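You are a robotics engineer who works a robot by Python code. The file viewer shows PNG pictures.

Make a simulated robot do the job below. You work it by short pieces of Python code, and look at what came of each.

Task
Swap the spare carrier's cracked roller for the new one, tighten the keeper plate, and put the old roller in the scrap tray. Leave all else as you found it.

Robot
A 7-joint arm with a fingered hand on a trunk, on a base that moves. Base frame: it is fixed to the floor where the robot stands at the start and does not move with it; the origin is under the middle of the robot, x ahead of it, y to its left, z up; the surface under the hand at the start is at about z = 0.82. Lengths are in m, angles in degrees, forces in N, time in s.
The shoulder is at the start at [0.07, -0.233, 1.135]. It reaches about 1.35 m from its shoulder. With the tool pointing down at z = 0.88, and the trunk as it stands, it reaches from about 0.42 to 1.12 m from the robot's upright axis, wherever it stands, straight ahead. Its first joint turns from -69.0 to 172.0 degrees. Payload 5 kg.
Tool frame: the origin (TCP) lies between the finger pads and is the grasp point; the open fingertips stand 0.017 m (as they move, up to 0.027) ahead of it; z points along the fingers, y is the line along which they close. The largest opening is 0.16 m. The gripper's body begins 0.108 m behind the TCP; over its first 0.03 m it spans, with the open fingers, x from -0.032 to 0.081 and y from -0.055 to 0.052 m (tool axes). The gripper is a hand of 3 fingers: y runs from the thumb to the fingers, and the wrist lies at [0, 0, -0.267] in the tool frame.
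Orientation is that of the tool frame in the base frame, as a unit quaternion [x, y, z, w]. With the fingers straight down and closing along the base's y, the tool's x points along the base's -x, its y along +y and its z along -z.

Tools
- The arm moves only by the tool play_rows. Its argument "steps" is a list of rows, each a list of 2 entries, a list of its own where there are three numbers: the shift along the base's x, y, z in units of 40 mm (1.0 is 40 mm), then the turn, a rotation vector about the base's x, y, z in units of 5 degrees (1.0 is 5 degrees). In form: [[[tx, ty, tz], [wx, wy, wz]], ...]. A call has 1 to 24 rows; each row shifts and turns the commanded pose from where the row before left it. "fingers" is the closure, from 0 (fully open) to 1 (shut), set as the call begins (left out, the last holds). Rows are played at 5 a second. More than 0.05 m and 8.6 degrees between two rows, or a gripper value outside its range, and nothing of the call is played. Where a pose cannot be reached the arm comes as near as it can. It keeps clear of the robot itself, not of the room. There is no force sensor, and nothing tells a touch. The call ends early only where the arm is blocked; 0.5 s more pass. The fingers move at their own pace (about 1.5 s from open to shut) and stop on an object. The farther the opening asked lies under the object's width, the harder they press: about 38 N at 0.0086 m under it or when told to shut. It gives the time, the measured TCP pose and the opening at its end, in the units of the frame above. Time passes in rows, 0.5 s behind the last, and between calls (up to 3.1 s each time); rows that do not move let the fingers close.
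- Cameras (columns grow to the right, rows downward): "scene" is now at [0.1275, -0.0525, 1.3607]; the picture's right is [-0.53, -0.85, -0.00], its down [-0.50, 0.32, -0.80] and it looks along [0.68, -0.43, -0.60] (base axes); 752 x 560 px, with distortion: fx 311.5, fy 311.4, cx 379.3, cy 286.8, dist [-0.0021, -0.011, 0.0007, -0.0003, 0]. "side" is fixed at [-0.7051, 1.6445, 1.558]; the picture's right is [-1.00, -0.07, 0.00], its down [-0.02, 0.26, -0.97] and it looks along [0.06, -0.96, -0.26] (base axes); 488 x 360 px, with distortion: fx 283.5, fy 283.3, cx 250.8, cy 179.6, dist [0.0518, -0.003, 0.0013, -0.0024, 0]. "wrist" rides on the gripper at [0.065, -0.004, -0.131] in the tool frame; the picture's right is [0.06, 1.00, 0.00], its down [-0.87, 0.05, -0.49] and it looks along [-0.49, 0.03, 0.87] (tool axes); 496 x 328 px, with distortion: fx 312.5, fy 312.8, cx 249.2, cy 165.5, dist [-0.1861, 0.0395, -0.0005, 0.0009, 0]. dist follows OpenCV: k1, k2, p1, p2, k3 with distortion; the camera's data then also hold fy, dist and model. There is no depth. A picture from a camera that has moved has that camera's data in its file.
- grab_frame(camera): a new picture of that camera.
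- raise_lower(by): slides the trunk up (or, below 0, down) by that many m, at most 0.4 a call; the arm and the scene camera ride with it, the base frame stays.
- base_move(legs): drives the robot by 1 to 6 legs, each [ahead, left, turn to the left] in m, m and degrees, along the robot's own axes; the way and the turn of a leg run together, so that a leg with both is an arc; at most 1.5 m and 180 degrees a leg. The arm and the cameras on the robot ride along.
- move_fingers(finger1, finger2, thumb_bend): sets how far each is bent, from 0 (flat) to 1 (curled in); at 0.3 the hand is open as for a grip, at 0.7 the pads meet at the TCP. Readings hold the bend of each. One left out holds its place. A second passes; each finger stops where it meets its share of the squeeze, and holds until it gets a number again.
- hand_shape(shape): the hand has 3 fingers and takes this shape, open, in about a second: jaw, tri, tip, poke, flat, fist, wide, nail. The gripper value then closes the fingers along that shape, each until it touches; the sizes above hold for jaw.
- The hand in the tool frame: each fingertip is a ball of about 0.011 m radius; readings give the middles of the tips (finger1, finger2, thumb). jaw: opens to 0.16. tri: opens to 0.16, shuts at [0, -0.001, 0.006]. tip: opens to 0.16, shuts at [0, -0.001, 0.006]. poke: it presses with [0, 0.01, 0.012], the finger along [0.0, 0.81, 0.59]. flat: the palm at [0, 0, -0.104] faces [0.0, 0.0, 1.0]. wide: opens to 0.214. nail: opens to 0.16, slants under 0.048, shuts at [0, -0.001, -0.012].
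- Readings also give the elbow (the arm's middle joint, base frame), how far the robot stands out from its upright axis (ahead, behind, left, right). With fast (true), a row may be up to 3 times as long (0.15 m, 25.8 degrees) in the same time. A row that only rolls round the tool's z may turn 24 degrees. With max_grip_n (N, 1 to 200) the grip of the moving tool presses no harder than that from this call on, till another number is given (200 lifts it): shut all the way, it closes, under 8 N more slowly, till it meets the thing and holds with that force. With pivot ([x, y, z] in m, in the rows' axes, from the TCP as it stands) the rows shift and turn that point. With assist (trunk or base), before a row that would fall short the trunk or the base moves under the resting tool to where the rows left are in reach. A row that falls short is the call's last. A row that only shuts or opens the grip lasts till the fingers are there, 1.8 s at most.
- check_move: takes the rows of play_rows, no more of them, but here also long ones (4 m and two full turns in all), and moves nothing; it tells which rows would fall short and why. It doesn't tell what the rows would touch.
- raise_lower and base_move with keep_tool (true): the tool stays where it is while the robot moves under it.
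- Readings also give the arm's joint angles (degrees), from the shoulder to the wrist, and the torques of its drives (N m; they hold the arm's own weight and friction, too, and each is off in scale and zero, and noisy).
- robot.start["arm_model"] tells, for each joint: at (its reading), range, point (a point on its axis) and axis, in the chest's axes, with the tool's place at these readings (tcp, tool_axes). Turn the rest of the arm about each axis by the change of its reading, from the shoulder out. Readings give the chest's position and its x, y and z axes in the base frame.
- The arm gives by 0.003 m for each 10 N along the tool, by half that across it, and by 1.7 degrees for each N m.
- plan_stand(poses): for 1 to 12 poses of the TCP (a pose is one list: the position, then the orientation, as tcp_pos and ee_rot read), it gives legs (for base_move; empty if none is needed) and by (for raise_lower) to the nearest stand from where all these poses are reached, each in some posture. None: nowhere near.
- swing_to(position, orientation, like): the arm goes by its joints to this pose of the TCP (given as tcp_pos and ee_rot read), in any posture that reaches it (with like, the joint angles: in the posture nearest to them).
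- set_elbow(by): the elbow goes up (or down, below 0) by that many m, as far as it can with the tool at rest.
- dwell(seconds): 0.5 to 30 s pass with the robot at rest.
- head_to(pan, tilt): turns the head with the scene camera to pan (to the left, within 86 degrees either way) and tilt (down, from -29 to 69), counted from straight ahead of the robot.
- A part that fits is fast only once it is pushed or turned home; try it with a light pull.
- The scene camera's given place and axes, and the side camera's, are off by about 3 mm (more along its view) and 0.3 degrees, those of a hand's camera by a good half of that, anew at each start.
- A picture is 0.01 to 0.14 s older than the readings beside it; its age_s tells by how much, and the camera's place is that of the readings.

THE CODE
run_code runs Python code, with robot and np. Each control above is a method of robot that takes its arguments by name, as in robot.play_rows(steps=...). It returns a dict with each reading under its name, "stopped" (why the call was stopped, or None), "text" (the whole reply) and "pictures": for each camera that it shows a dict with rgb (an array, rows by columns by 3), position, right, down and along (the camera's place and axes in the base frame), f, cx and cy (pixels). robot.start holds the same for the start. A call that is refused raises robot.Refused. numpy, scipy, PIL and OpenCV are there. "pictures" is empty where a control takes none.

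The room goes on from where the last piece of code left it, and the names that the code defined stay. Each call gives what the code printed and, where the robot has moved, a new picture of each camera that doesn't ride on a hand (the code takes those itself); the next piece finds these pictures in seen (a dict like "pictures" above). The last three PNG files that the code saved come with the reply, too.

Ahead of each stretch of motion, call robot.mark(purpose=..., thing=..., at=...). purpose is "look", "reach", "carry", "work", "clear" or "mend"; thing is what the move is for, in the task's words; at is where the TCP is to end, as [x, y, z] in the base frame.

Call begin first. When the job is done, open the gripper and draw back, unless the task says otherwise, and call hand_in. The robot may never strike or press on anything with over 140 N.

Request:
begin()

```text
The code runs in /workdir/runs/start0.
time: 0.0
tcp_pos: [0.5846, -0.3748, 1.1239]
ee_rot: [0.0, 1.0, 0.001, 0.0]
gripper_width: 0.1598
shape: jaw
bend: [0.3, 0.3, 0.3]
fingertips: [[0.0158, 0.0899, 0.0072], [-0.0147, 0.0894, 0.0073], [-0.0006, -0.0923, 0.005]]
joint angles: [-10.6, 141.8, 23.8, 120.3, -63.0, 44.7, 58.0]
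joint torques: [26.08, 20.48, 11.68, -12.7, -0.15, 0.22, 0.16]
elbow: [0.1842, -0.5719, 1.5716]
trunk travel left (down, up): [-0.525, 0.415]
robot x, y, heading: [0.0028, -0.0009, -0.2]
stands out: [0.65, 0.28, 0.28, 0.674]
chest position: [0.0028, -0.0051, 1.1349]
chest axes: [[1.0, 0.0, -0.0027], [0.0, 1.0, 0.0044], [0.0027, -0.0044, 1.0]]
head pan, tilt: [-32.1, 36.3]
at 0 s; pictures: scene, side
```

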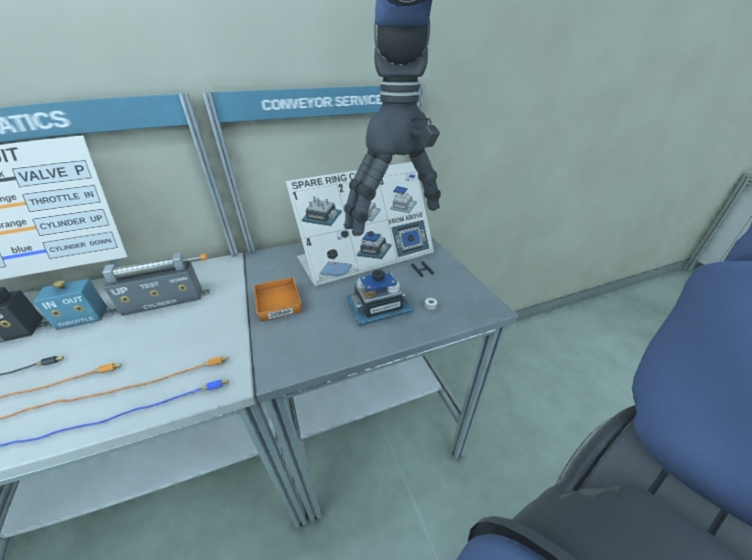

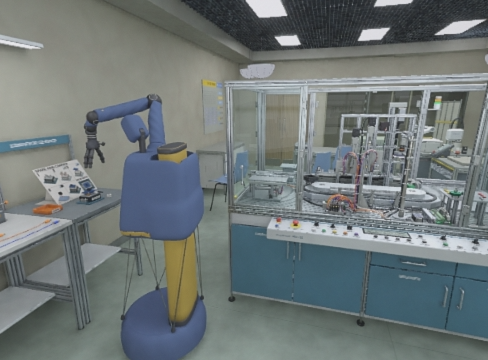

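```python
from PIL import Image
import cv2, json
print(robot.start.keys())
print({k:v for k,v in robot.start.items() if k not in('pictures','text')})
def save(p,name,crop=None,s=1):
    im=Image.fromarray(p['rgb'] if isinstance(p,dict) else p)
    if crop: im=im.crop(crop)
    im=im.resize((int(im.width*s),int(im.height*s)),Image.LANCZOS)
    im.save(name)
r=robot.grab_frame(camera='scene'); sc0=r['pictures']['scene']
print({k:v for k,v in sc0.items() if k!='rgb'})
r=robot.grab_frame(camera='wrist'); w0=r['pictures']['wrist']
print({k:v for k,v in w0.items() if k!='rgb'})
save(sc0,'a.png',(240,150,470,340),5)
save(w0,'b.png',None,2.5)
```

```text
dict_keys(['stopped', 'text', 'time', 'tcp_pos', 'ee_rot', 'gripper_width', 'shape', 'bend', 'fingertips', 'joint angles', 'joint torques', 'elbow', 'trunk travel left (down, up)', 'robot x, y, heading', 'stands out', 'chest position', 'chest axes', 'head pan, tilt', 'pictures', 'arm_model'])
{'stopped': None, 'time': 0.0, 'tcp_pos': [0.5846, -0.3748, 1.1239], 'ee_rot': [0.0, 1.0, 0.001, 0.0], 'gripper_width': 0.1598, 'shape': 'jaw', 'bend': [0.3, 0.3, 0.3], 'fingertips': [[0.0158, 0.0899, 0.0072], [-0.0147, 0.0894, 0.0073], [-0.0006, -0.0923, 0.005]], 'joint angles': [-10.6, 141.8, 23.8, 120.3, -63.0, 44.7, 58.0], 'joint torques': [26.08, 20.48, 11.68, -12.7, -0.15, 0.22, 0.16], 'elbow': [0.1842, -0.5719, 1.5716], 'trunk travel left (down, up)': [-0.525, 0.415], 'robot x, y, heading': [0.0028, -0.0009, -0.2], 'stands out': [0.65, 0.28, 0.28, 0.674], 'chest position': [0.0028, -0.0051, 1.1349], 'chest axes': [[1.0, 0.0, -0.0027], [0.0, 1.0, 0.0044], [0.0027, -0.0044, 1.0]], 'head pan, tilt': [-32.1, 36.3], 'arm_model': {'at': [-10.56, 141.77, 23.76, 120.31, -62.98, 44.69, 58.04], 'range': [[-66.0, 170.0], [-23.0, 147.0], [-147.0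, 147.0], [2.0, 144.0], [-84.0, 84.0], [-115.0, 115.0], [-172.0, 172.0]], 'point': [[0.067, -0.1403, 0.0013], [0.067, -0.2282, 0.0017], [0.0909, -0.3319, 0.1324], [0.1823, -0.5618, 0.4401], [0.5206, -0.3281, 0.3296], [0.5772, -0.3636, 0.2632], [0.5775, -0.364, 0.2082]], 'axis': [[0.0, -1.0, 0.0044], [-0.9835, 0.0008, 0.1807], [0.1419, -0.6154, 0.7754], [-0.294, 0.7217, 0.6266], [0.5996, -0.3713, 0.709], [0.5295, 0.8483, -0.0035], [0.0051, -0.0073, -1.0]], 'slides': [False, False, False, False, False, False, False], 'tcp': [0.5785, -0.3656, -0.0036], 'tool_axes': [[-1.0, 0.0001, -0.0051], [0.0002, 1.0, -0.0073], [0.0051, -0.0073, -1.0]]}}
{'position': array([ 0.1275, -0.0525,  1.3607]), 'right': array([-0.5319, -0.8468, -0.0023]), 'down': array([-0.504 ,  0.3188, -0.8027]), 'along': array([ 0.6805, -0.4258, -0.5964]), 'f': 311.5, 'cx': 379.3, 'cy': 286.8, 'fy': 311.4, 'dist': array([-0.0021, -0.011 ,  0.0007, -0.0003,  0.    ]), 'model': 'radial', 'age_s': 0.039}
{'position': array([ 0.5196, -0.3802,  1.2559]), 'right': array([-6.180e-02,  9.981e-01,  7.000e-04]), 'down': array([0.8697, 0.0535, 0.4908]), 'along': array([ 0.4897,  0.0309, -0.8713]), 'f': 312.5, 'cx': 249.2, 'cy': 165.5, 'fy': 312.8, 'dist': array([-0.1861,  0.0395, -0.0005,  0.0009,  0.    ]), 'model': 'radial', 'age_s': 0.019}
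at 0 s; pictures: a.png, b.png
```

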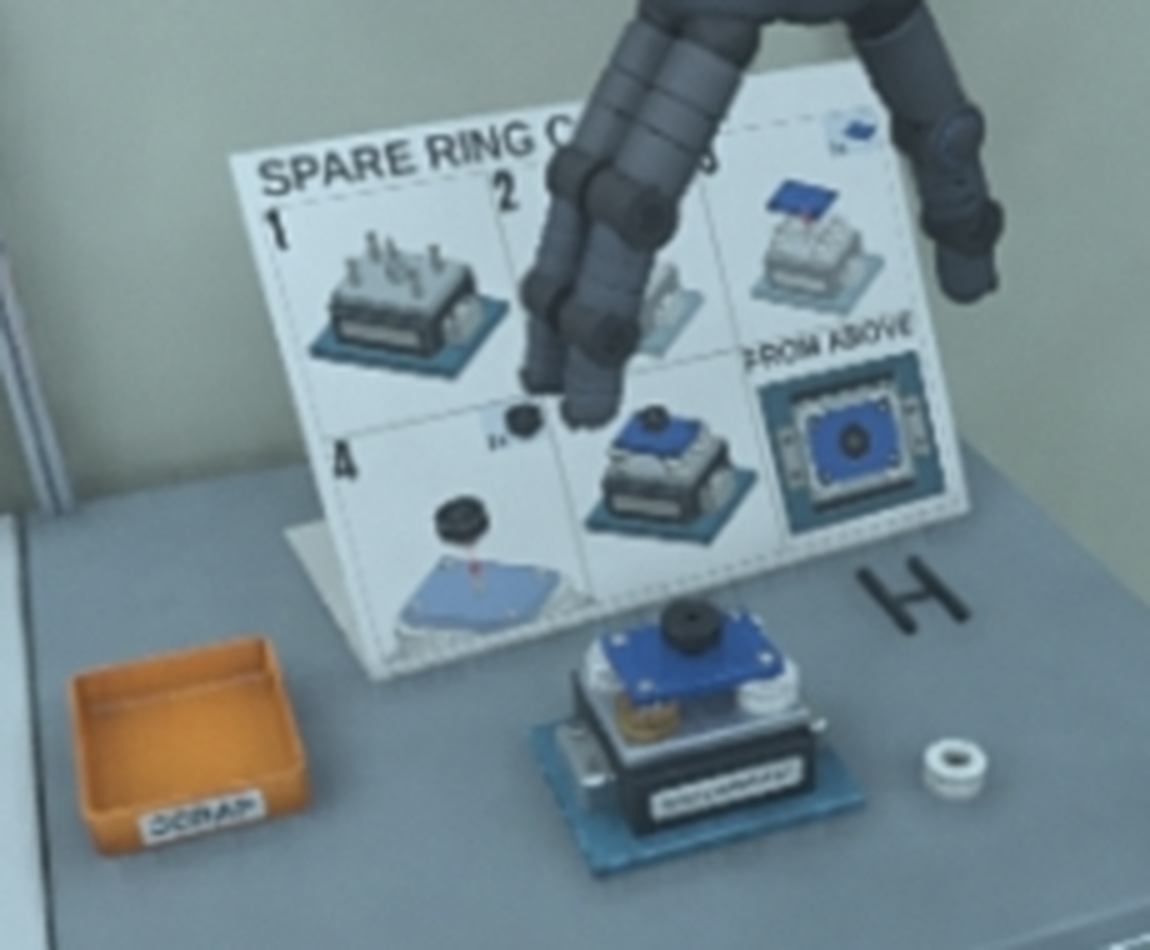

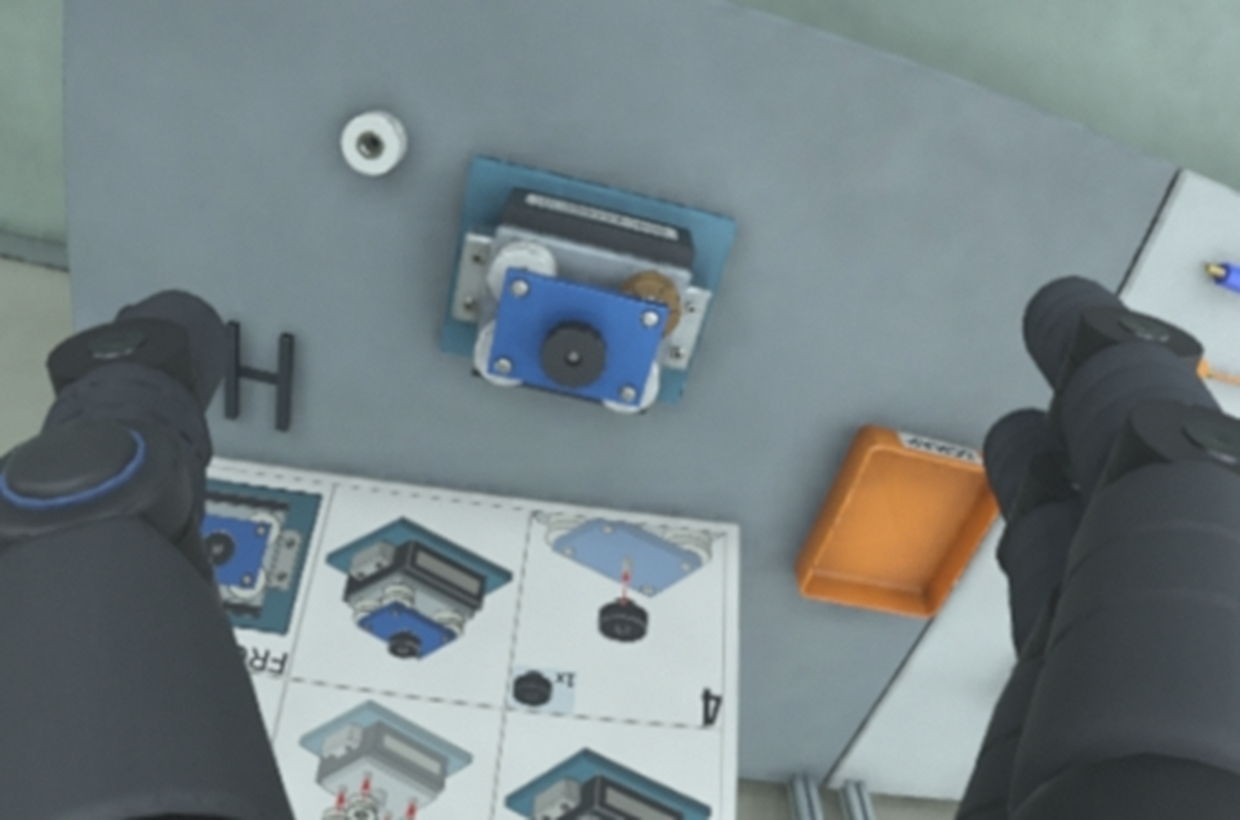

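```python
def grab(cam,n=6):
    ps=[robot.grab_frame(camera=cam)['pictures'][cam] for i in range(n)]
    p=dict(ps[-1]); p['rgb']=np.mean([q['rgb'].astype(float) for q in ps],0).round().astype(np.uint8)
    return p
sc0=grab('scene'); w0=grab('wrist')
save(w0,'a.png',(165,50,305,180),8)
save(sc0,'b.png',(335,255,445,335),10)
save(w0,'c.png',(70,30,180,190),7)
```

```text
at 0 s; pictures: a.png, b.png, c.png
```

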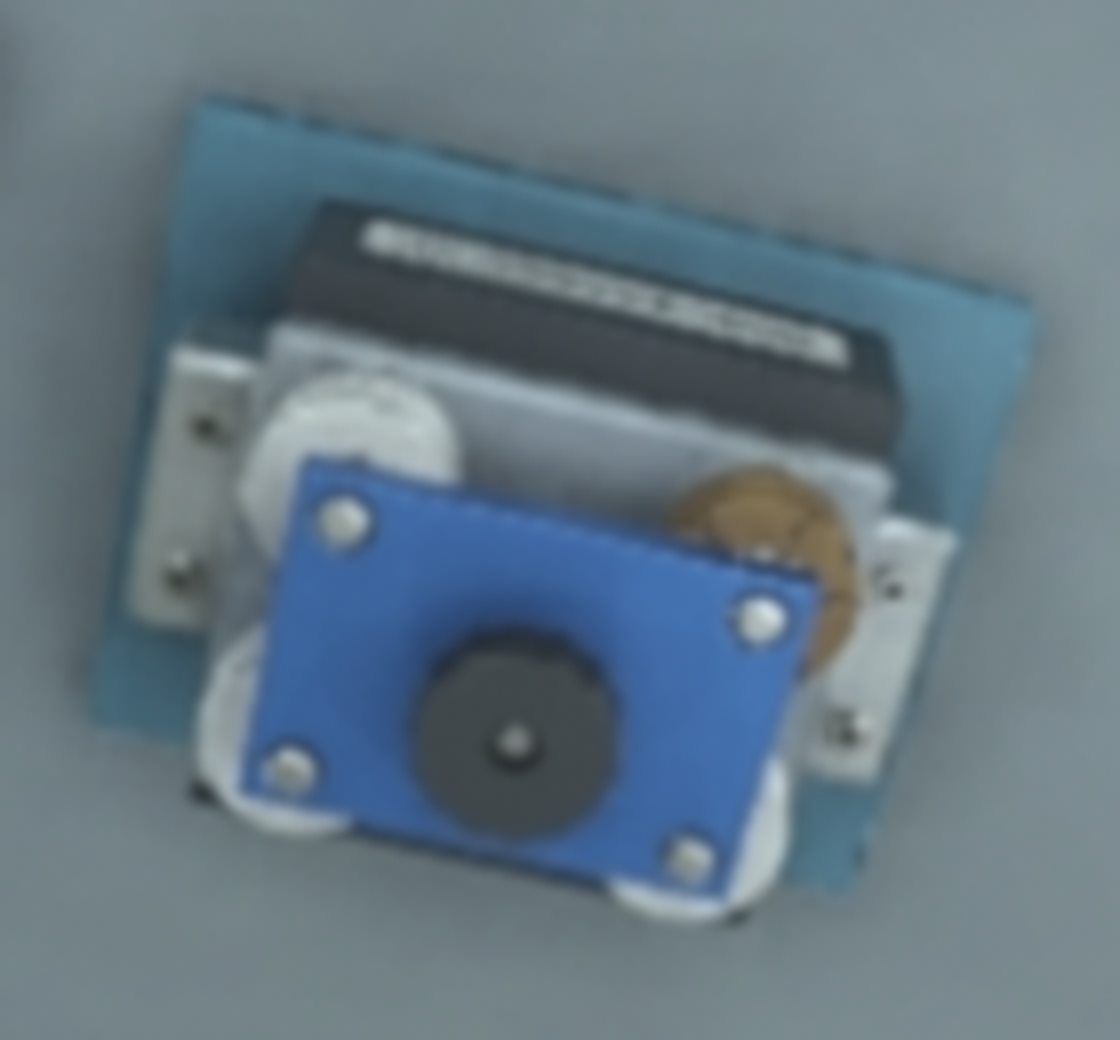

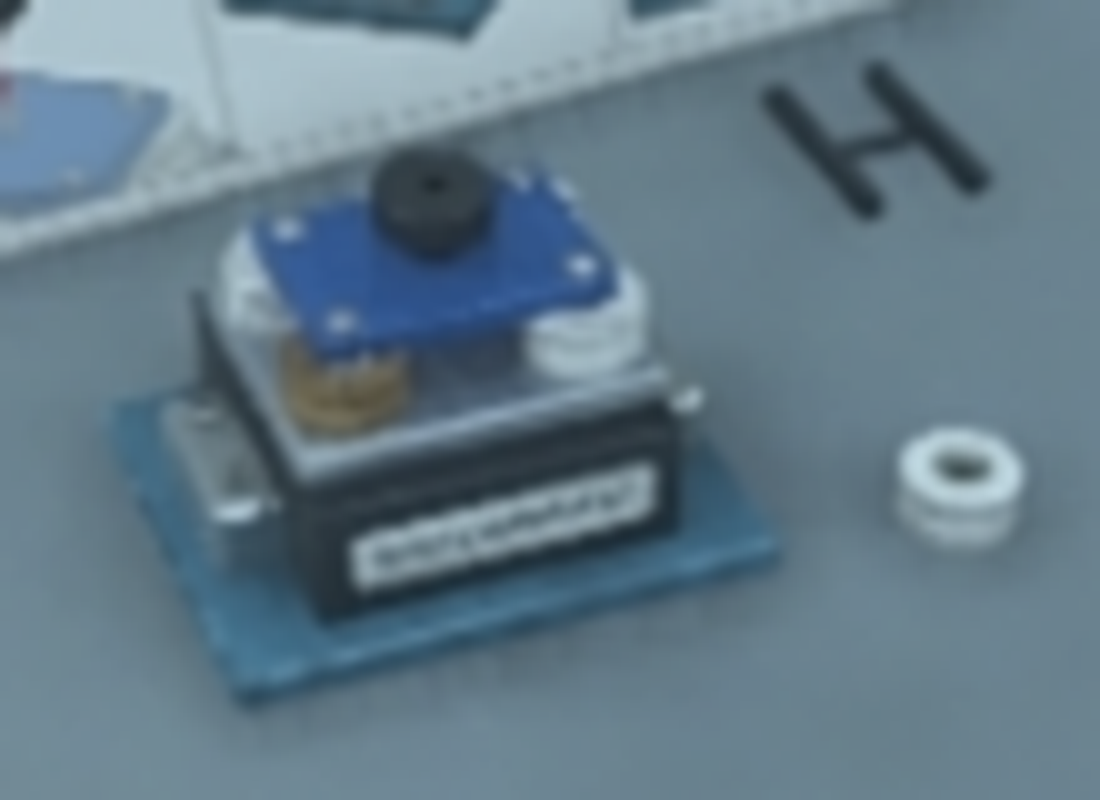

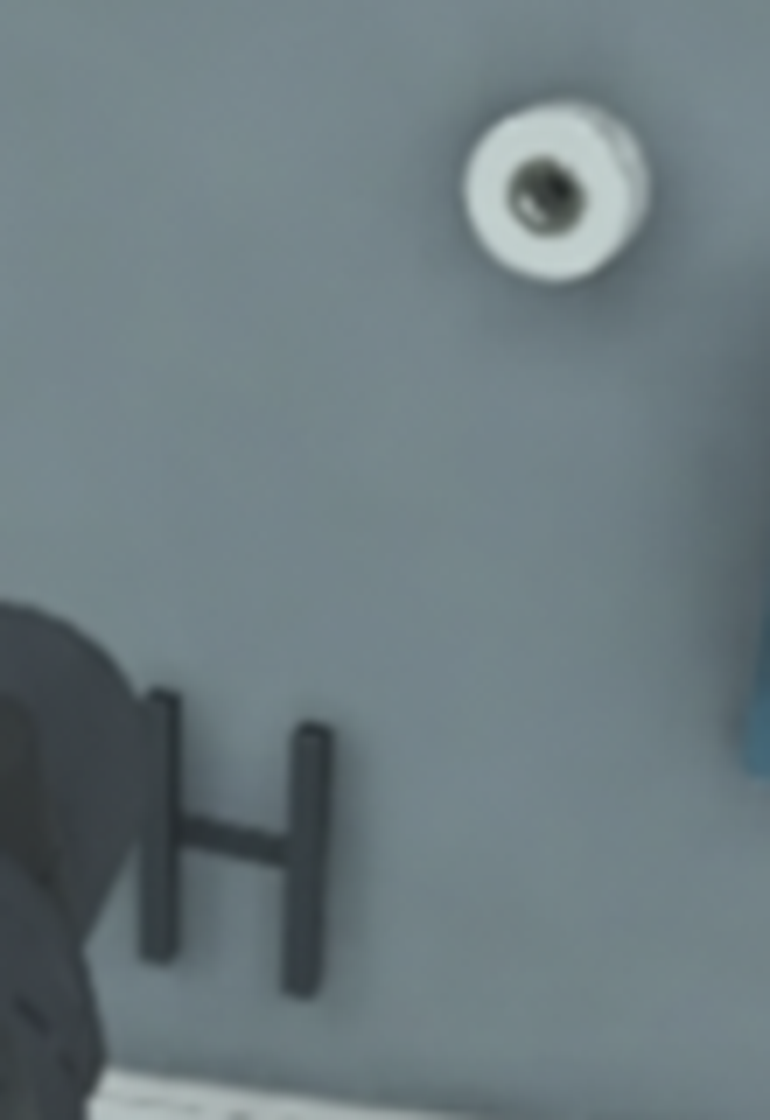

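```python
from scipy.spatial.transform import Rotation as Rot
np.set_printoptions(precision=4,suppress=True,linewidth=150)
def K(p): return np.array([[p['f'],0,p['cx']],[0,p.get('fy',p['f']),p['cy']],[0,0,1]])
def Rc(p):
    M=np.array([p['right'],p['down'],p['along']]).T
    U,_,V=np.linalg.svd(M); return U@V
def ray(p,uv):
    n=cv2.undistortPointsIter(np.array([[uv]],float),K(p),np.array(p['dist'],float),None,None,(3,50,1e-9))[0,0]
    d=Rc(p)@np.array([n[0],n[1],1]); return np.array(p['position']),d/np.linalg.norm(d)
def proj(p,X):
    X=np.atleast_2d(np.array(X,float)); c=(X-p['position'])@Rc(p)
    uv,_=cv2.projectPoints(c,np.zeros(3),np.zeros(3),K(p),np.array(p['dist'],float)); return uv[:,0]
def tri(*obs):
    A=np.zeros((3,3));b=np.zeros(3);rs=[ray(p,uv) for p,uv in obs]
    for o,d in rs:
        M=np.eye(3)-np.outer(d,d);A+=M;b+=M@o
    X=np.linalg.solve(A,b)
    return X,[round(float(np.linalg.norm(np.cross(X-o,d))),4) for o,d in rs]
def onz(p,uv,z):
    o,d=ray(p,uv); return o+d*(z-o[2])/d[2]
def cp(o,s,xy): return (o[0]+xy[0]/s-.5,o[1]+xy[1]/s-.5)
W=lambda *xy:cp((165,50),8,xy); S=lambda *xy:cp((335,255),10,xy); W2=lambda *xy:cp((70,30),7,xy)
pts={'pinNL':(W(760,619),S(341,321)),'pinNR':(W(344,522),S(583,265)),'pinFL':(W(689,860),S(288,229)),'pinFR':(W(291,770),S(522,183)),
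'knob':(W(515,742),S(433,184)),'plateNL':(W(822,578),S(322,355)),'plateNR':(W(303,458),S(620,285)),'plateFL':(W(727,900),S(250,219)),'plateFR':(W(238,795),S(540,168)),
'baseNL':(W(1036,305),S(243,690)),'baseNR':(W(200,100),S(783,545)),'baseFL':(W(853,892),S(103,408)),
'aluNL':(W(890,475),S(305,465)),'aluNR':(W(272,328),S(667,372)),
'newtop':(W2(546,195),S(961,465)),'H_NL':(W2(313,735),S(870,205)),'H_FL':(W2(302,990),S(772,92)),'H_NR':(W2(163,700),S(978,180)),'H_FR':(W2(160,958),S(875,70))}
P={}
for k,(a,b) in pts.items():
    P[k],e=tri((w0,a),(sc0,b)); print(k,P[k],e)
save(w0,'a.png',(70,170,310,328),5)
im=Image.open('a.png').rotate(180); im.save('a.png')
save(sc0,'b.png',(280,155,440,290),7)
```

```text
pinNL [ 0.6642 -0.358   0.9027] [0.0007, 0.0007]
pinNR [ 0.6519 -0.4214  0.9031] [0.0005, 0.0005]
pinFL [ 0.7058 -0.3664  0.9028] [0.0004, 0.0004]
pinFR [ 0.6945 -0.4304  0.9006] [0.0, 0.0]
knob [ 0.6778 -0.3935  0.9228] [0.0009, 0.0009]
plateNL [ 0.6581 -0.3489  0.8998] [0.0007, 0.0007]
plateNR [ 0.6437 -0.4278  0.8993] [0.0009, 0.0009]
plateFL [ 0.7124 -0.3595  0.9044] [0.0009, 0.0009]
plateFR [ 0.6999 -0.4394  0.8991] [0.0002, 0.0002]
baseNL [ 0.6326 -0.3095  0.8279] [0.001, 0.001]
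baseNR [ 0.6048 -0.4551  0.8288] [0.0008, 0.0008]
baseFL [ 0.7501 -0.3308  0.8295] [0.001, 0.001]
aluNL [ 0.6487 -0.3377  0.8764] [0.0005, 0.0005]
aluNR [ 0.6309 -0.4351  0.8768] [0.0016, 0.0016]
newtop [ 0.5992 -0.5105  0.8356] [0.0015, 0.0015]
H_NL [ 0.7206 -0.5768  0.8247] [0.0015, 0.0015]
H_FL [ 0.7868 -0.5894  0.8255] [0.0015, 0.0015]
H_NR [ 0.7125 -0.6115  0.8261] [0.0009, 0.0009]
H_FR [ 0.7796 -0.6247  0.8259] [0.0009, 0.0009]
at 0 s; pictures: a.png, b.png
```

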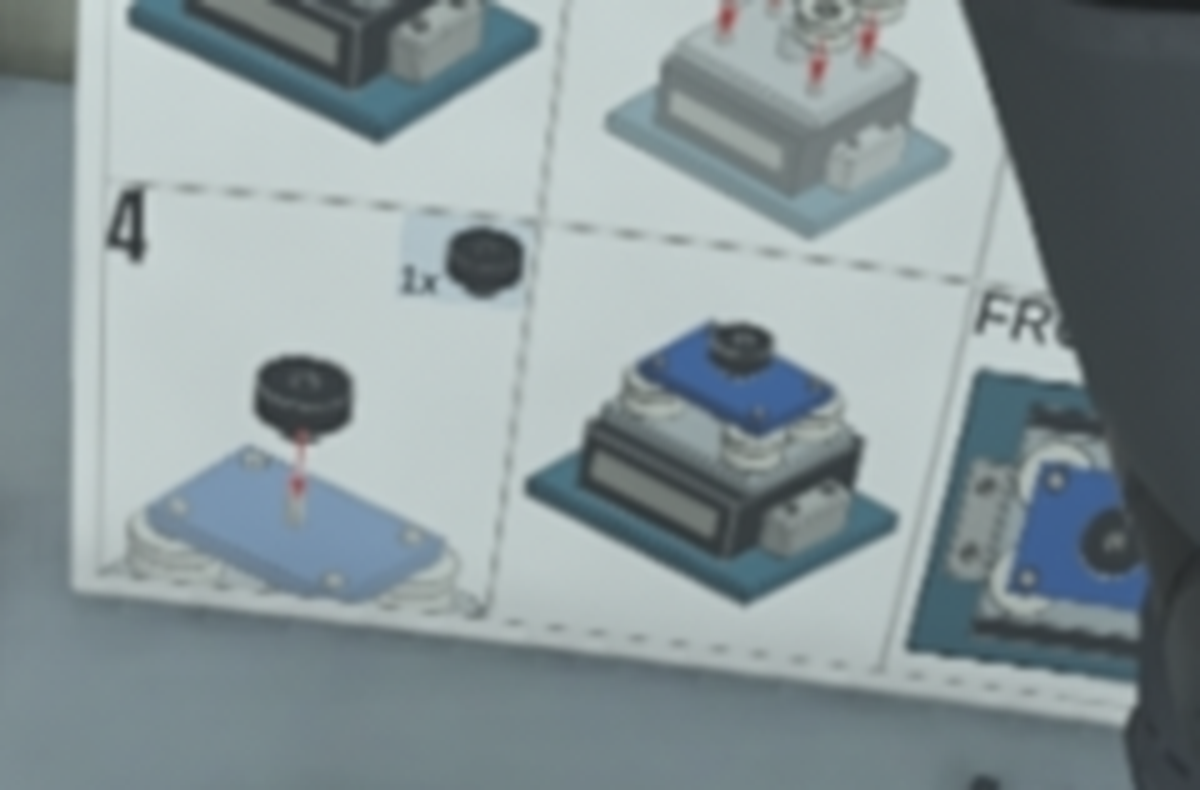

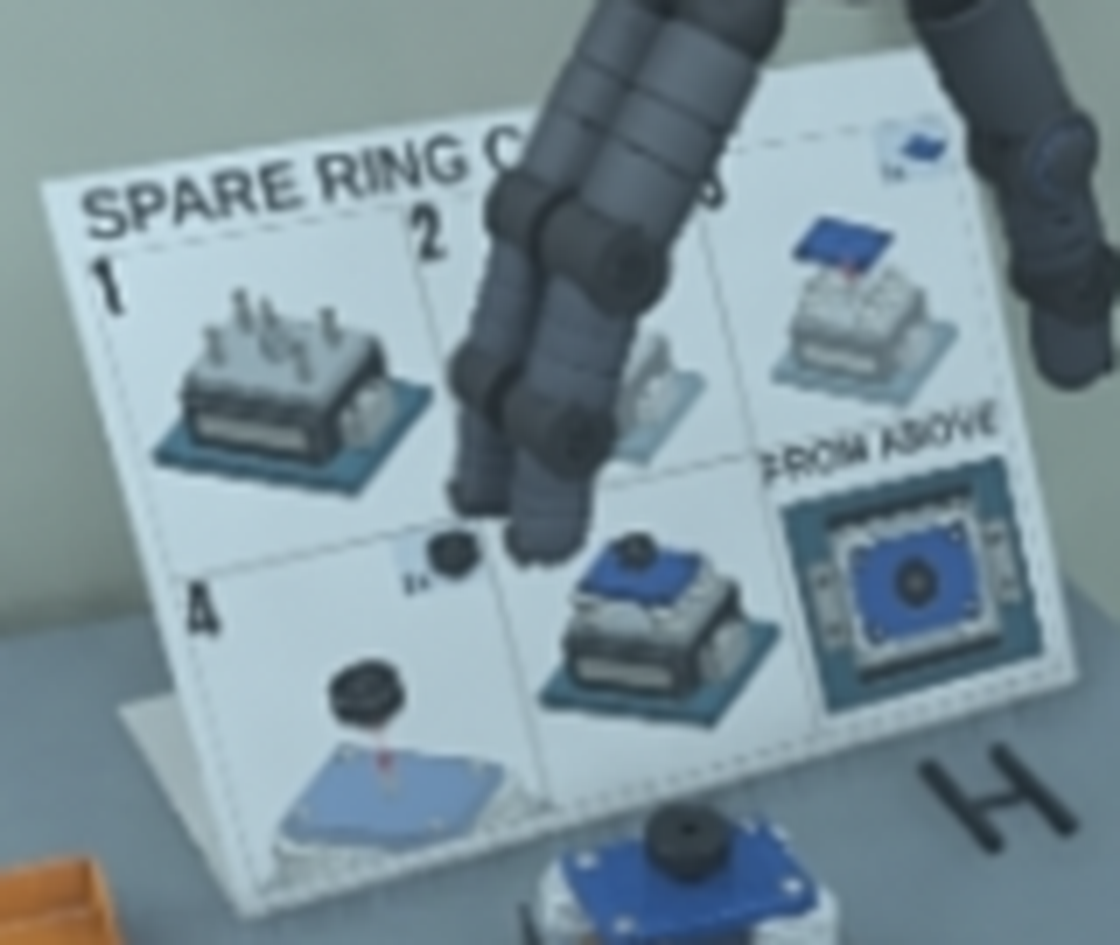

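```python
Sb=lambda *xy:cp((240,150),5,xy); Wb=lambda *xy:cp((0,0),2.5,xy)
print('cardBL',tri((w0,Wb(739,523)),(sc0,Sb(375,682))))
print('cardBR',onz(sc0,Sb(970,510),0.822))
for k,(a,b) in {'trayNR':(Wb(866,428),Sb(305,770)),'trayFR':(Wb(798,590),Sb(266,638)),'trayFL':(Wb(932,617),Sb(68,683))}.items(): print(k,tri((w0,a),(sc0,b)))
print('trayNL',onz(sc0,Sb(95,820),0.85))
o,d=ray(sc0,Sb(232,156)); print([o+d*t for t in (0.8,0.85,0.9)])
R0=Rot.from_quat([0,1,0,0])
def Ryaw(a): return Rot.from_euler('z',a,degrees=True)*R0
def yaw_of(q): 
    m=Rot.from_quat(q).as_matrix(); return np.degrees(np.arctan2(-m[0,1],m[1,1]))
st=robot.start
cmd={'p':np.array(st['tcp_pos']),'yaw':0.0}
def rows_to(p0,y0,p1,y1,n):
    return [[list((np.array(p1)-p0)/n/0.04),[0,0,(y1-y0)/n/5]] for i in range(n)]
print(robot.check_move(steps=rows_to(cmd['p'],0,[0.678,-0.394,0.92],-100,14))['text'])
print(robot.check_move(steps=rows_to(cmd['p'],0,[0.678,-0.394,0.92],-100,4)+[[[0,0,0],[0,0,4]]]*16)['text'])
```

```text
cardBL (array([ 0.8444, -0.2796,  0.8233]), [0.0006, 0.0006])
cardBR [ 0.8146 -0.7016  0.822 ]
trayNR (array([ 0.7551, -0.2114,  0.8461]), [0.0056, 0.0056])
trayFR (array([ 0.8856, -0.2336,  0.8462]), [0.0019, 0.0019])
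trayFL (array([ 0.9107, -0.1253,  0.8426]), [0.0, 0.0])
trayNL [ 0.7761 -0.1064  0.85  ]
[array([ 0.8646, -0.2567,  1.1264]), array([ 0.9107, -0.2695,  1.1117]), array([ 0.9568, -0.2823,  1.0971])]
every row is in reach
fingertips at the last pose, as now bent (base frame): [[0.768, -0.395, 0.914], [0.763, -0.424, 0.914], [0.587, -0.378, 0.916]]
every row is in reach
fingertips at the last pose, as now bent (base frame): [[0.746, -0.453, 0.915], [0.723, -0.472, 0.915], [0.618, -0.323, 0.916]]
at 0 s; pictures: scene, side
```

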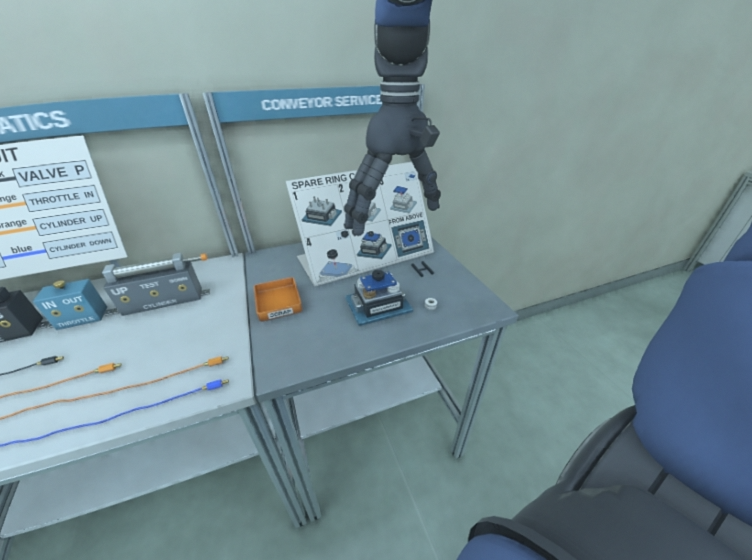

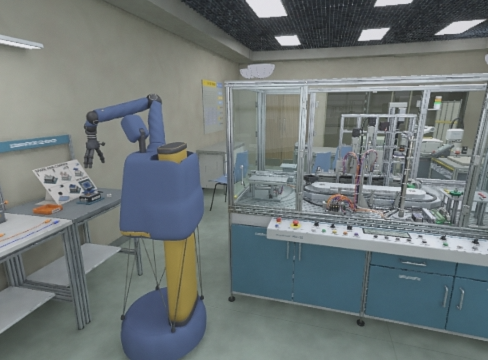

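```python
LOG=[]
def brief(r):
    q=Rot.from_quat(r['ee_rot']); z=q.as_matrix()[:,2]
    print('t',r['time'],'tcp',r['tcp_pos'],'yaw %.2f'%yaw_of(r['ee_rot']),'zax',z.round(4),'w',r['gripper_width'],'stopped',r['stopped'])
    print('   cmd',cmd['p'].round(4),round(cmd['yaw'],2),'tips',r['fingertips'],'bend',r['bend'])
    print('   q',r['joint angles'],'tau',r['joint torques'])
def play(rows,quiet=False,**kw):
    global last
    rows=[[[float(x) for x in a],[float(x) for x in b]] for a,b in rows]
    r=robot.play_rows(steps=rows,**kw)
    for a,b in rows:
        cmd['p']=cmd['p']+np.array(a)*0.04; cmd['yaw']+=b[2]*5
    last=r; LOG.append({k:v for k,v in r.items() if k!='pictures'})
    if not quiet: brief(r)
    return r
def ease(n):
    if n<4: return np.ones(n)/n
    w=np.ones(n); w[0]=w[-1]=0.5
    return w/w.sum()
def seg(p0,y0,p1,y1,v=0.035,wv=8.0,n=None):
    d=np.array(p1,float)-p0; dy=y1-y0
    if n is None:
        n=max(1,int(np.ceil(max(np.linalg.norm(d)/v,abs(dy)/wv))))
        if n>=3: n+=1
    return [[d*f/0.04,[0,0,dy*f/5]] for f in ease(n)]
def go(p,yaw=None,v=0.035,wv=8.0,n=None,**kw):
    if yaw is None: yaw=cmd['yaw']
    return play(seg(cmd['p'],cmd['yaw'],p,yaw,v,wv,n),**kw)
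robot.mark(purpose='reach',thing='keeper plate knob',at=[0.678,-0.394,0.922])
r=go([0.668,-0.392,0.985],-25,fingers=0.5)
w1=grab('wrist'); save(w1,'a.png',None,2.5)
print(r['text'])
```

```text
t 2.4 tcp [0.6658, -0.3926, 0.9856] yaw -25.07 zax [ 0.0035 -0.0028 -1.    ] w 0.0802 stopped None
   cmd [ 0.668 -0.392  0.985] -25.0 tips [[0.0144, 0.05, 0.0073], [-0.0151, 0.0496, 0.0061], [0.0002, -0.0526, 0.0049]] bend [0.5, 0.5, 0.5]
   q [-29.8, 136.4, 30.3, 115.5, -63.5, 30.3, 82.2] tau [35.98, 19.61, 14.18, -9.5, -0.07, 0.15, 0.2]
time: 2.4
tcp_pos: [0.6658, -0.3926, 0.9856]
ee_rot: [0.217, 0.976, -0.001, 0.002]
gripper_width: 0.0802
shape: jaw
bend: [0.5, 0.5, 0.5]
fingertips: [[0.0144, 0.05, 0.0073], [-0.0151, 0.0496, 0.0061], [0.0002, -0.0526, 0.0049]]
joint angles: [-29.8, 136.4, 30.3, 115.5, -63.5, 30.3, 82.2]
joint torques: [35.98, 19.61, 14.18, -9.5, -0.07, 0.15, 0.2]
elbow: [0.3072, -0.6064, 1.482]
joints allow a turn about the tool's z of: [90.0, -250.0]
trunk travel left (down, up): [-0.525, 0.415]
robot x, y, heading: [0.0028, -0.0009, -0.2]
stands out: [0.73, 0.28, 0.28, 0.714]
chest position: [0.0048, -0.0054, 1.1338]
chest axes: [[1.0, 0.0001, -0.0034], [-0.0001, 1.0, 0.0046], [0.0034, -0.0046, 1.0]]
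head pan, tilt: [-32.1, 36.3]
at 2 s; pictures: scene, side, a.png
```

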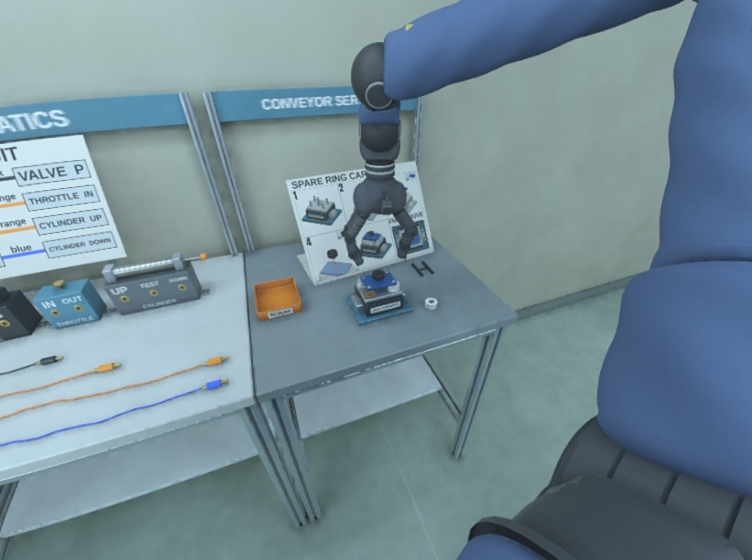

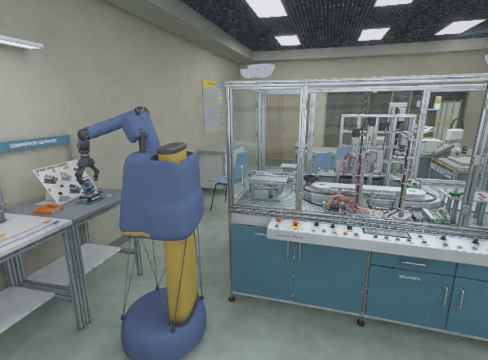

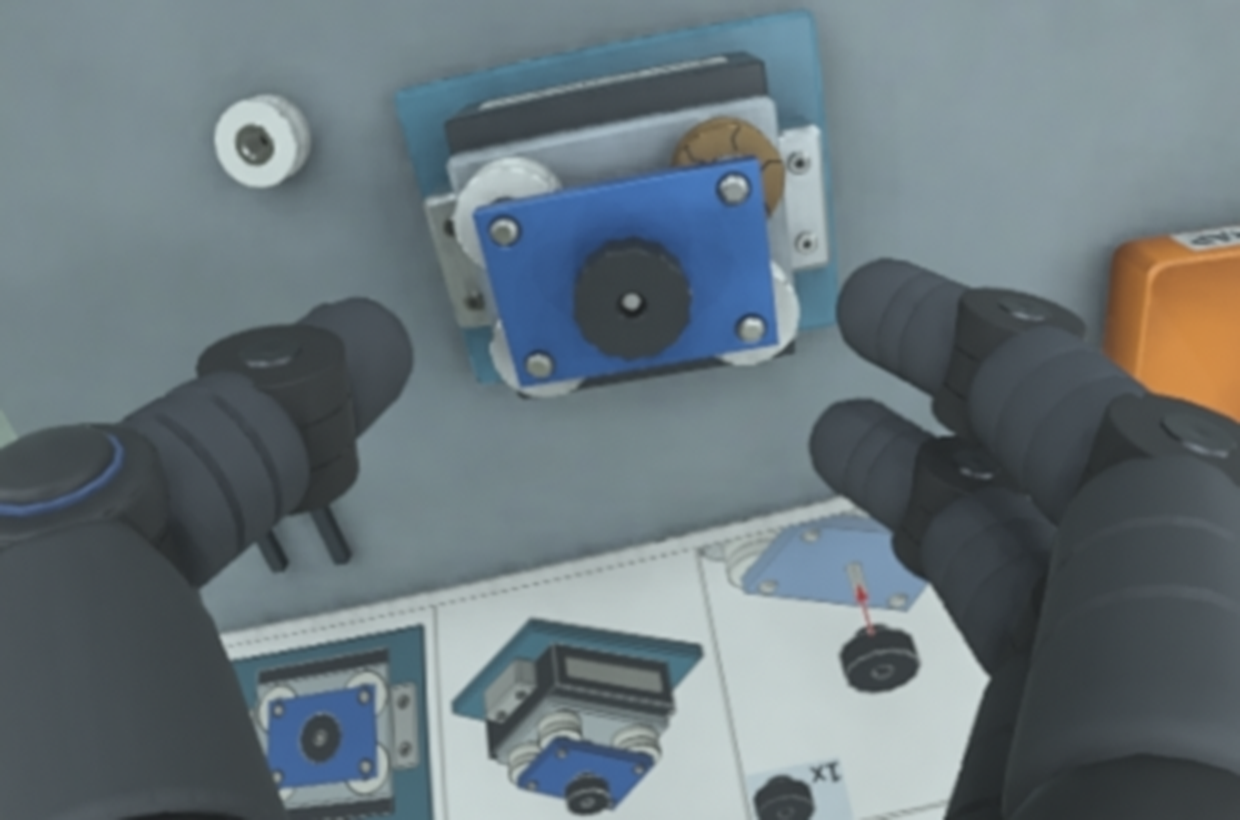

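```python
r=robot.grab_frame(camera='wrist'); print(r['text'])
w1=grab('wrist'); print(w1['position'])
save(w1,'a.png',(175,35,325,165),8)
sc1=grab('scene'); save(sc1,'b.png',(335,255,445,335),10)
save(w1,'c.png',(75,25,135,85),12)
```

```text
taken
[ 0.6049 -0.3673  1.1165]
at 2 s; pictures: a.png, b.png, c.png
```

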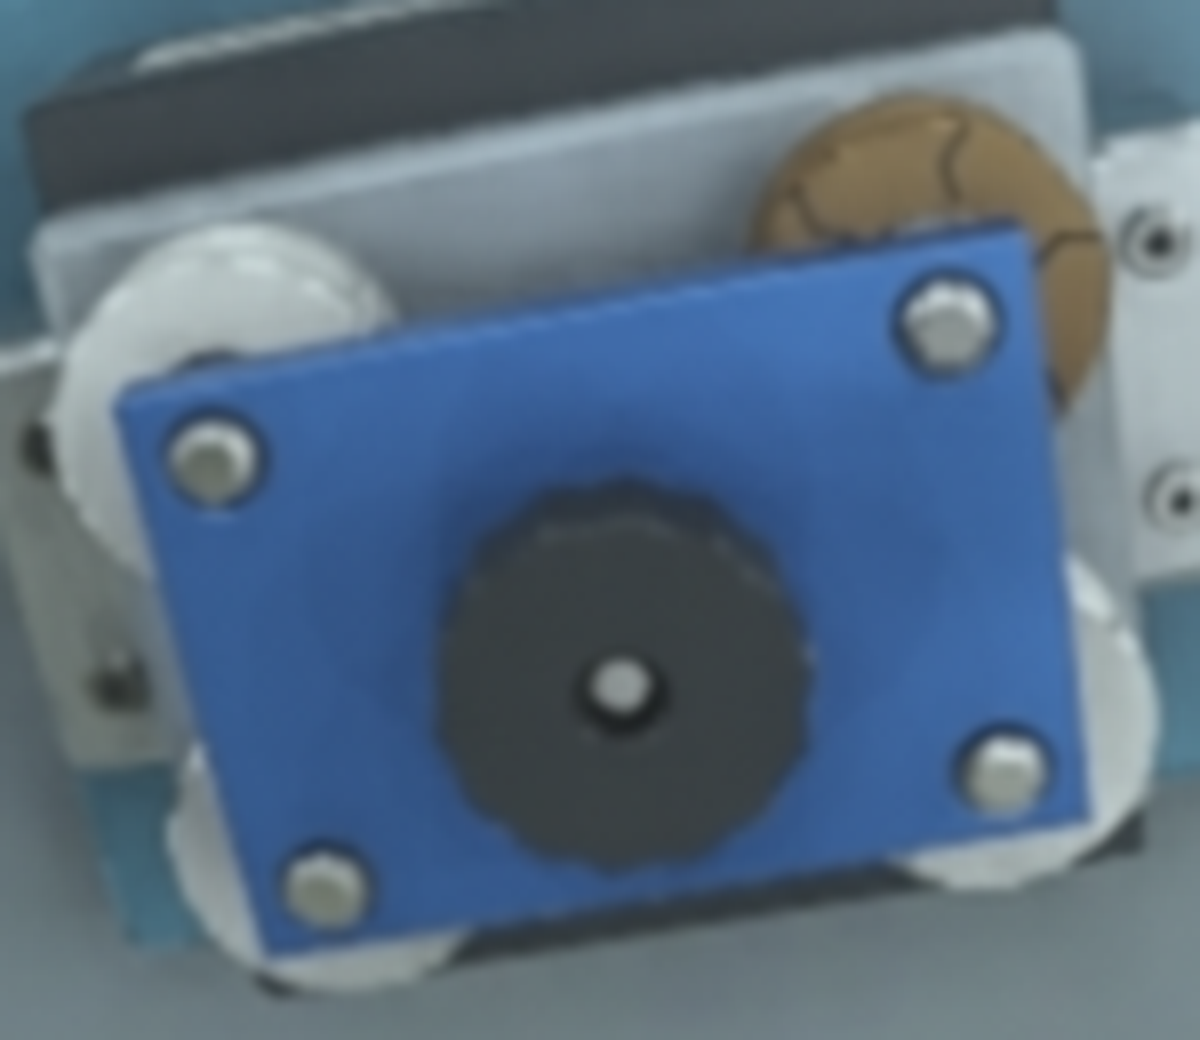

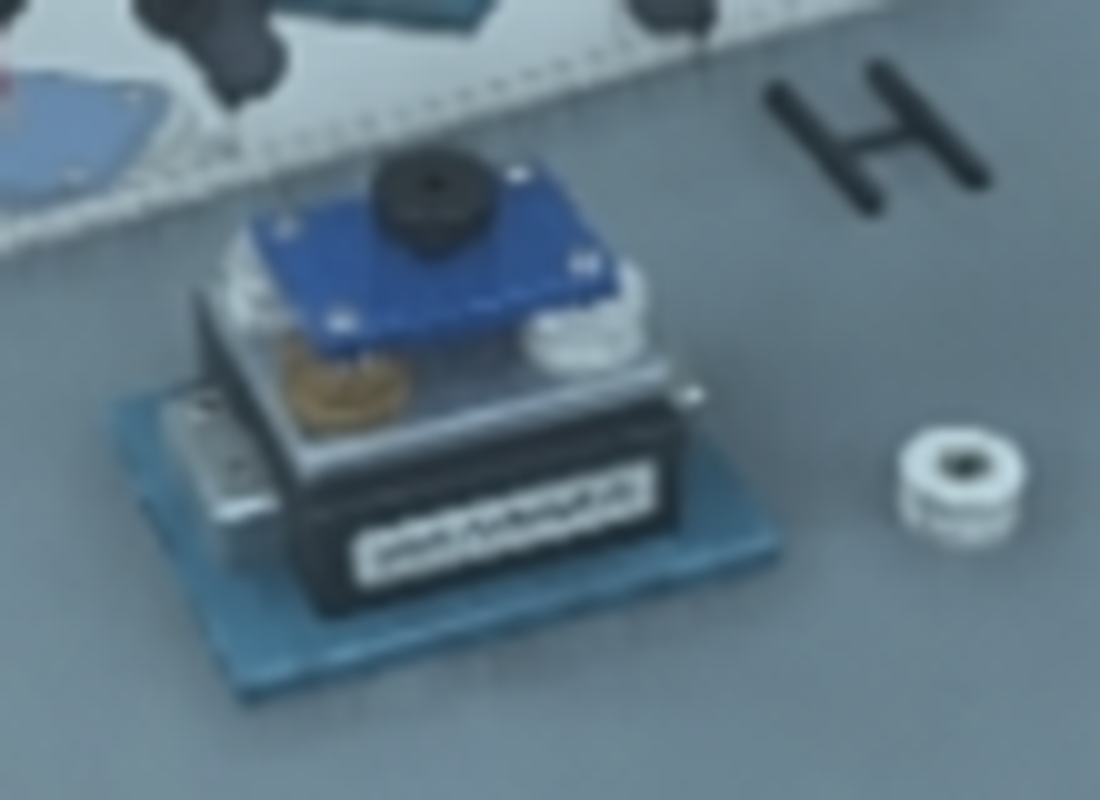

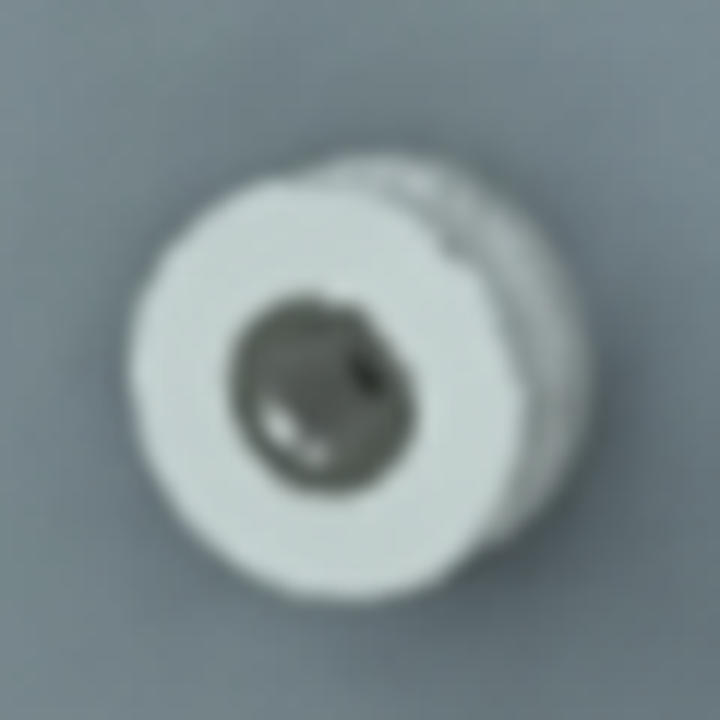

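```python
A=lambda *xy:cp((175,35),8,xy)
o1={'pinNL':A(946,330),'pinNR':A(210,463),'pinFL':A(1003,777),'pinFR':A(325,893),'knob':A(621,693),'plateNL':A(1030,229),'plateNR':A(115,403),'plateFL':A(1094,820),'plateFR':A(266,957),'newtop':cp((75,25),12,(323,393))}
for k,v in o1.items():
    print(k,*tri((w1,v),(w0,pts[k][0]),(sc0,pts[k][1])),*tri((w1,v),(sc0,pts[k][1])))
r=go([0.6795,-0.3935,0.945],-103,fingers=0.62)
w2=grab('wrist'); save(w2,'a.png',None,2.5)
print(r['text'])
```

```text
pinNL [ 0.6635 -0.3582  0.9031] [0.001, 0.0004, 0.0012] [ 0.6633 -0.3579  0.9033] [0.0011, 0.0011]
pinNR [ 0.6507 -0.4214  0.9041] [0.0012, 0.0004, 0.0012] [ 0.6503 -0.4211  0.9044] [0.0012, 0.0012]
pinFL [ 0.7052 -0.3665  0.9031] [0.0008, 0.0003, 0.0008] [ 0.7048 -0.3663  0.9033] [0.0008, 0.0008]
pinFR [ 0.6936 -0.4305  0.9012] [0.0009, 0.0005, 0.0006] [ 0.6932 -0.4304  0.9014] [0.0007, 0.0007]
knob [ 0.677  -0.3936  0.9233] [0.0009, 0.0006, 0.0014] [ 0.6767 -0.3932  0.9237] [0.0011, 0.0011]
plateNL [ 0.6579 -0.3489  0.8999] [0.0002, 0.0006, 0.0008] [ 0.6579 -0.3486  0.9001] [0.0005, 0.0005]
plateNR [ 0.643 -0.428  0.9  ] [0.001, 0.0004, 0.0014] [ 0.6429 -0.4276  0.9003] [0.0012, 0.0012]
plateFL [ 0.7118 -0.3597  0.9045] [0.0009, 0.0005, 0.0014] [ 0.7117 -0.3594  0.9048] [0.0011, 0.0011]
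plateFR [ 0.6985 -0.4392  0.9002] [0.0011, 0.001, 0.0004] [ 0.6977 -0.439   0.9005] [0.0007, 0.0007]
newtop [ 0.598  -0.5098  0.8373] [0.0009, 0.0014, 0.002] [ 0.5976 -0.5083  0.8383] [0.0013, 0.0013]
t 5.2 tcp [0.6781, -0.3918, 0.9451] yaw -102.91 zax [-0.0072 -0.0006 -1.    ] w 0.0607 stopped None
   cmd [ 0.6795 -0.3935  0.945 ] -103.0 tips [[0.0148, 0.0406, 0.0059], [-0.0154, 0.0414, 0.0062], [-0.0002, -0.0417, 0.0051]] bend [0.55, 0.55, 0.55]
   q [-36.9, 133.2, 35.9, 114.3, -67.0, 25.9, 159.0] tau [37.54, 19.78, 15.4, -8.18, -0.06, 0.25, 0.15]
time: 5.2
tcp_pos: [0.6781, -0.3918, 0.9451]
ee_rot: [0.782, 0.623, -0.003, -0.002]
gripper_width: 0.0607
shape: jaw
bend: [0.55, 0.55, 0.55]
fingertips: [[0.0148, 0.0406, 0.0059], [-0.0154, 0.0414, 0.0062], [-0.0002, -0.0417, 0.0051]]
joint angles: [-36.9, 133.2, 35.9, 114.3, -67.0, 25.9, 159.0]
joint torques: [37.54, 19.78, 15.4, -8.18, -0.06, 0.25, 0.15]
elbow: [0.3364, -0.6267, 1.4357]
joints allow a turn about the tool's z of: [10.0, -330.0]
trunk travel left (down, up): [-0.525, 0.415]
robot x, y, heading: [0.0028, -0.0009, -0.2]
stands out: [0.765, 0.28, 0.28, 0.736]
chest position: [0.005, -0.0056, 1.1342]
chest axes: [[1.0, 0.0, -0.0036], [0.0, 1.0, 0.0048], [0.0036, -0.0048, 1.0]]
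head pan, tilt: [-32.1, 36.3]
at 5 s; pictures: scene, side, a.png
```

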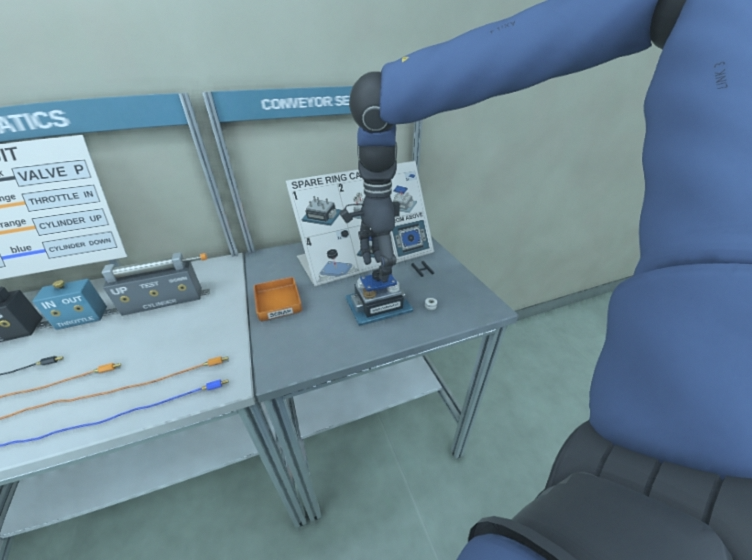

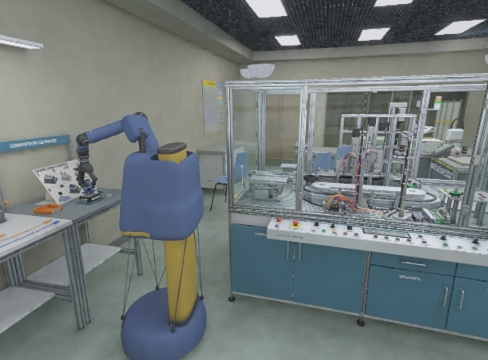

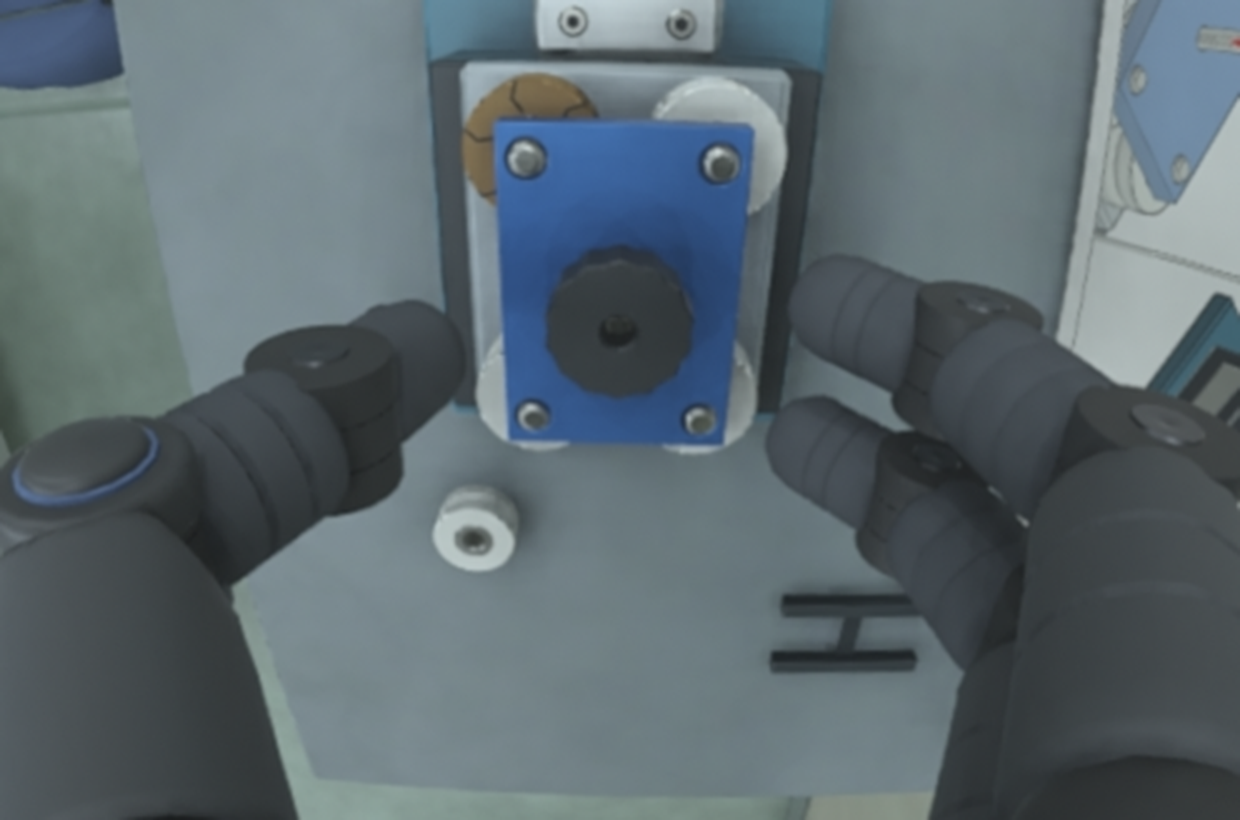

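```python
w2=grab('wrist'); print({k:v for k,v in w2.items() if k in('position','right','down','along')})
save(w2,'a.png',(175,20,325,190),7)
save(w2,'b.png',(165,185,380,280),6)
```

```text
{'position': array([ 0.6884, -0.3283,  1.0757]), 'right': array([ 0.9868, -0.1619, -0.0052]), 'down': array([-0.1382, -0.8583,  0.4941]), 'along': array([-0.0844, -0.4868, -0.8694])}
at 5 s; pictures: a.png, b.png
```

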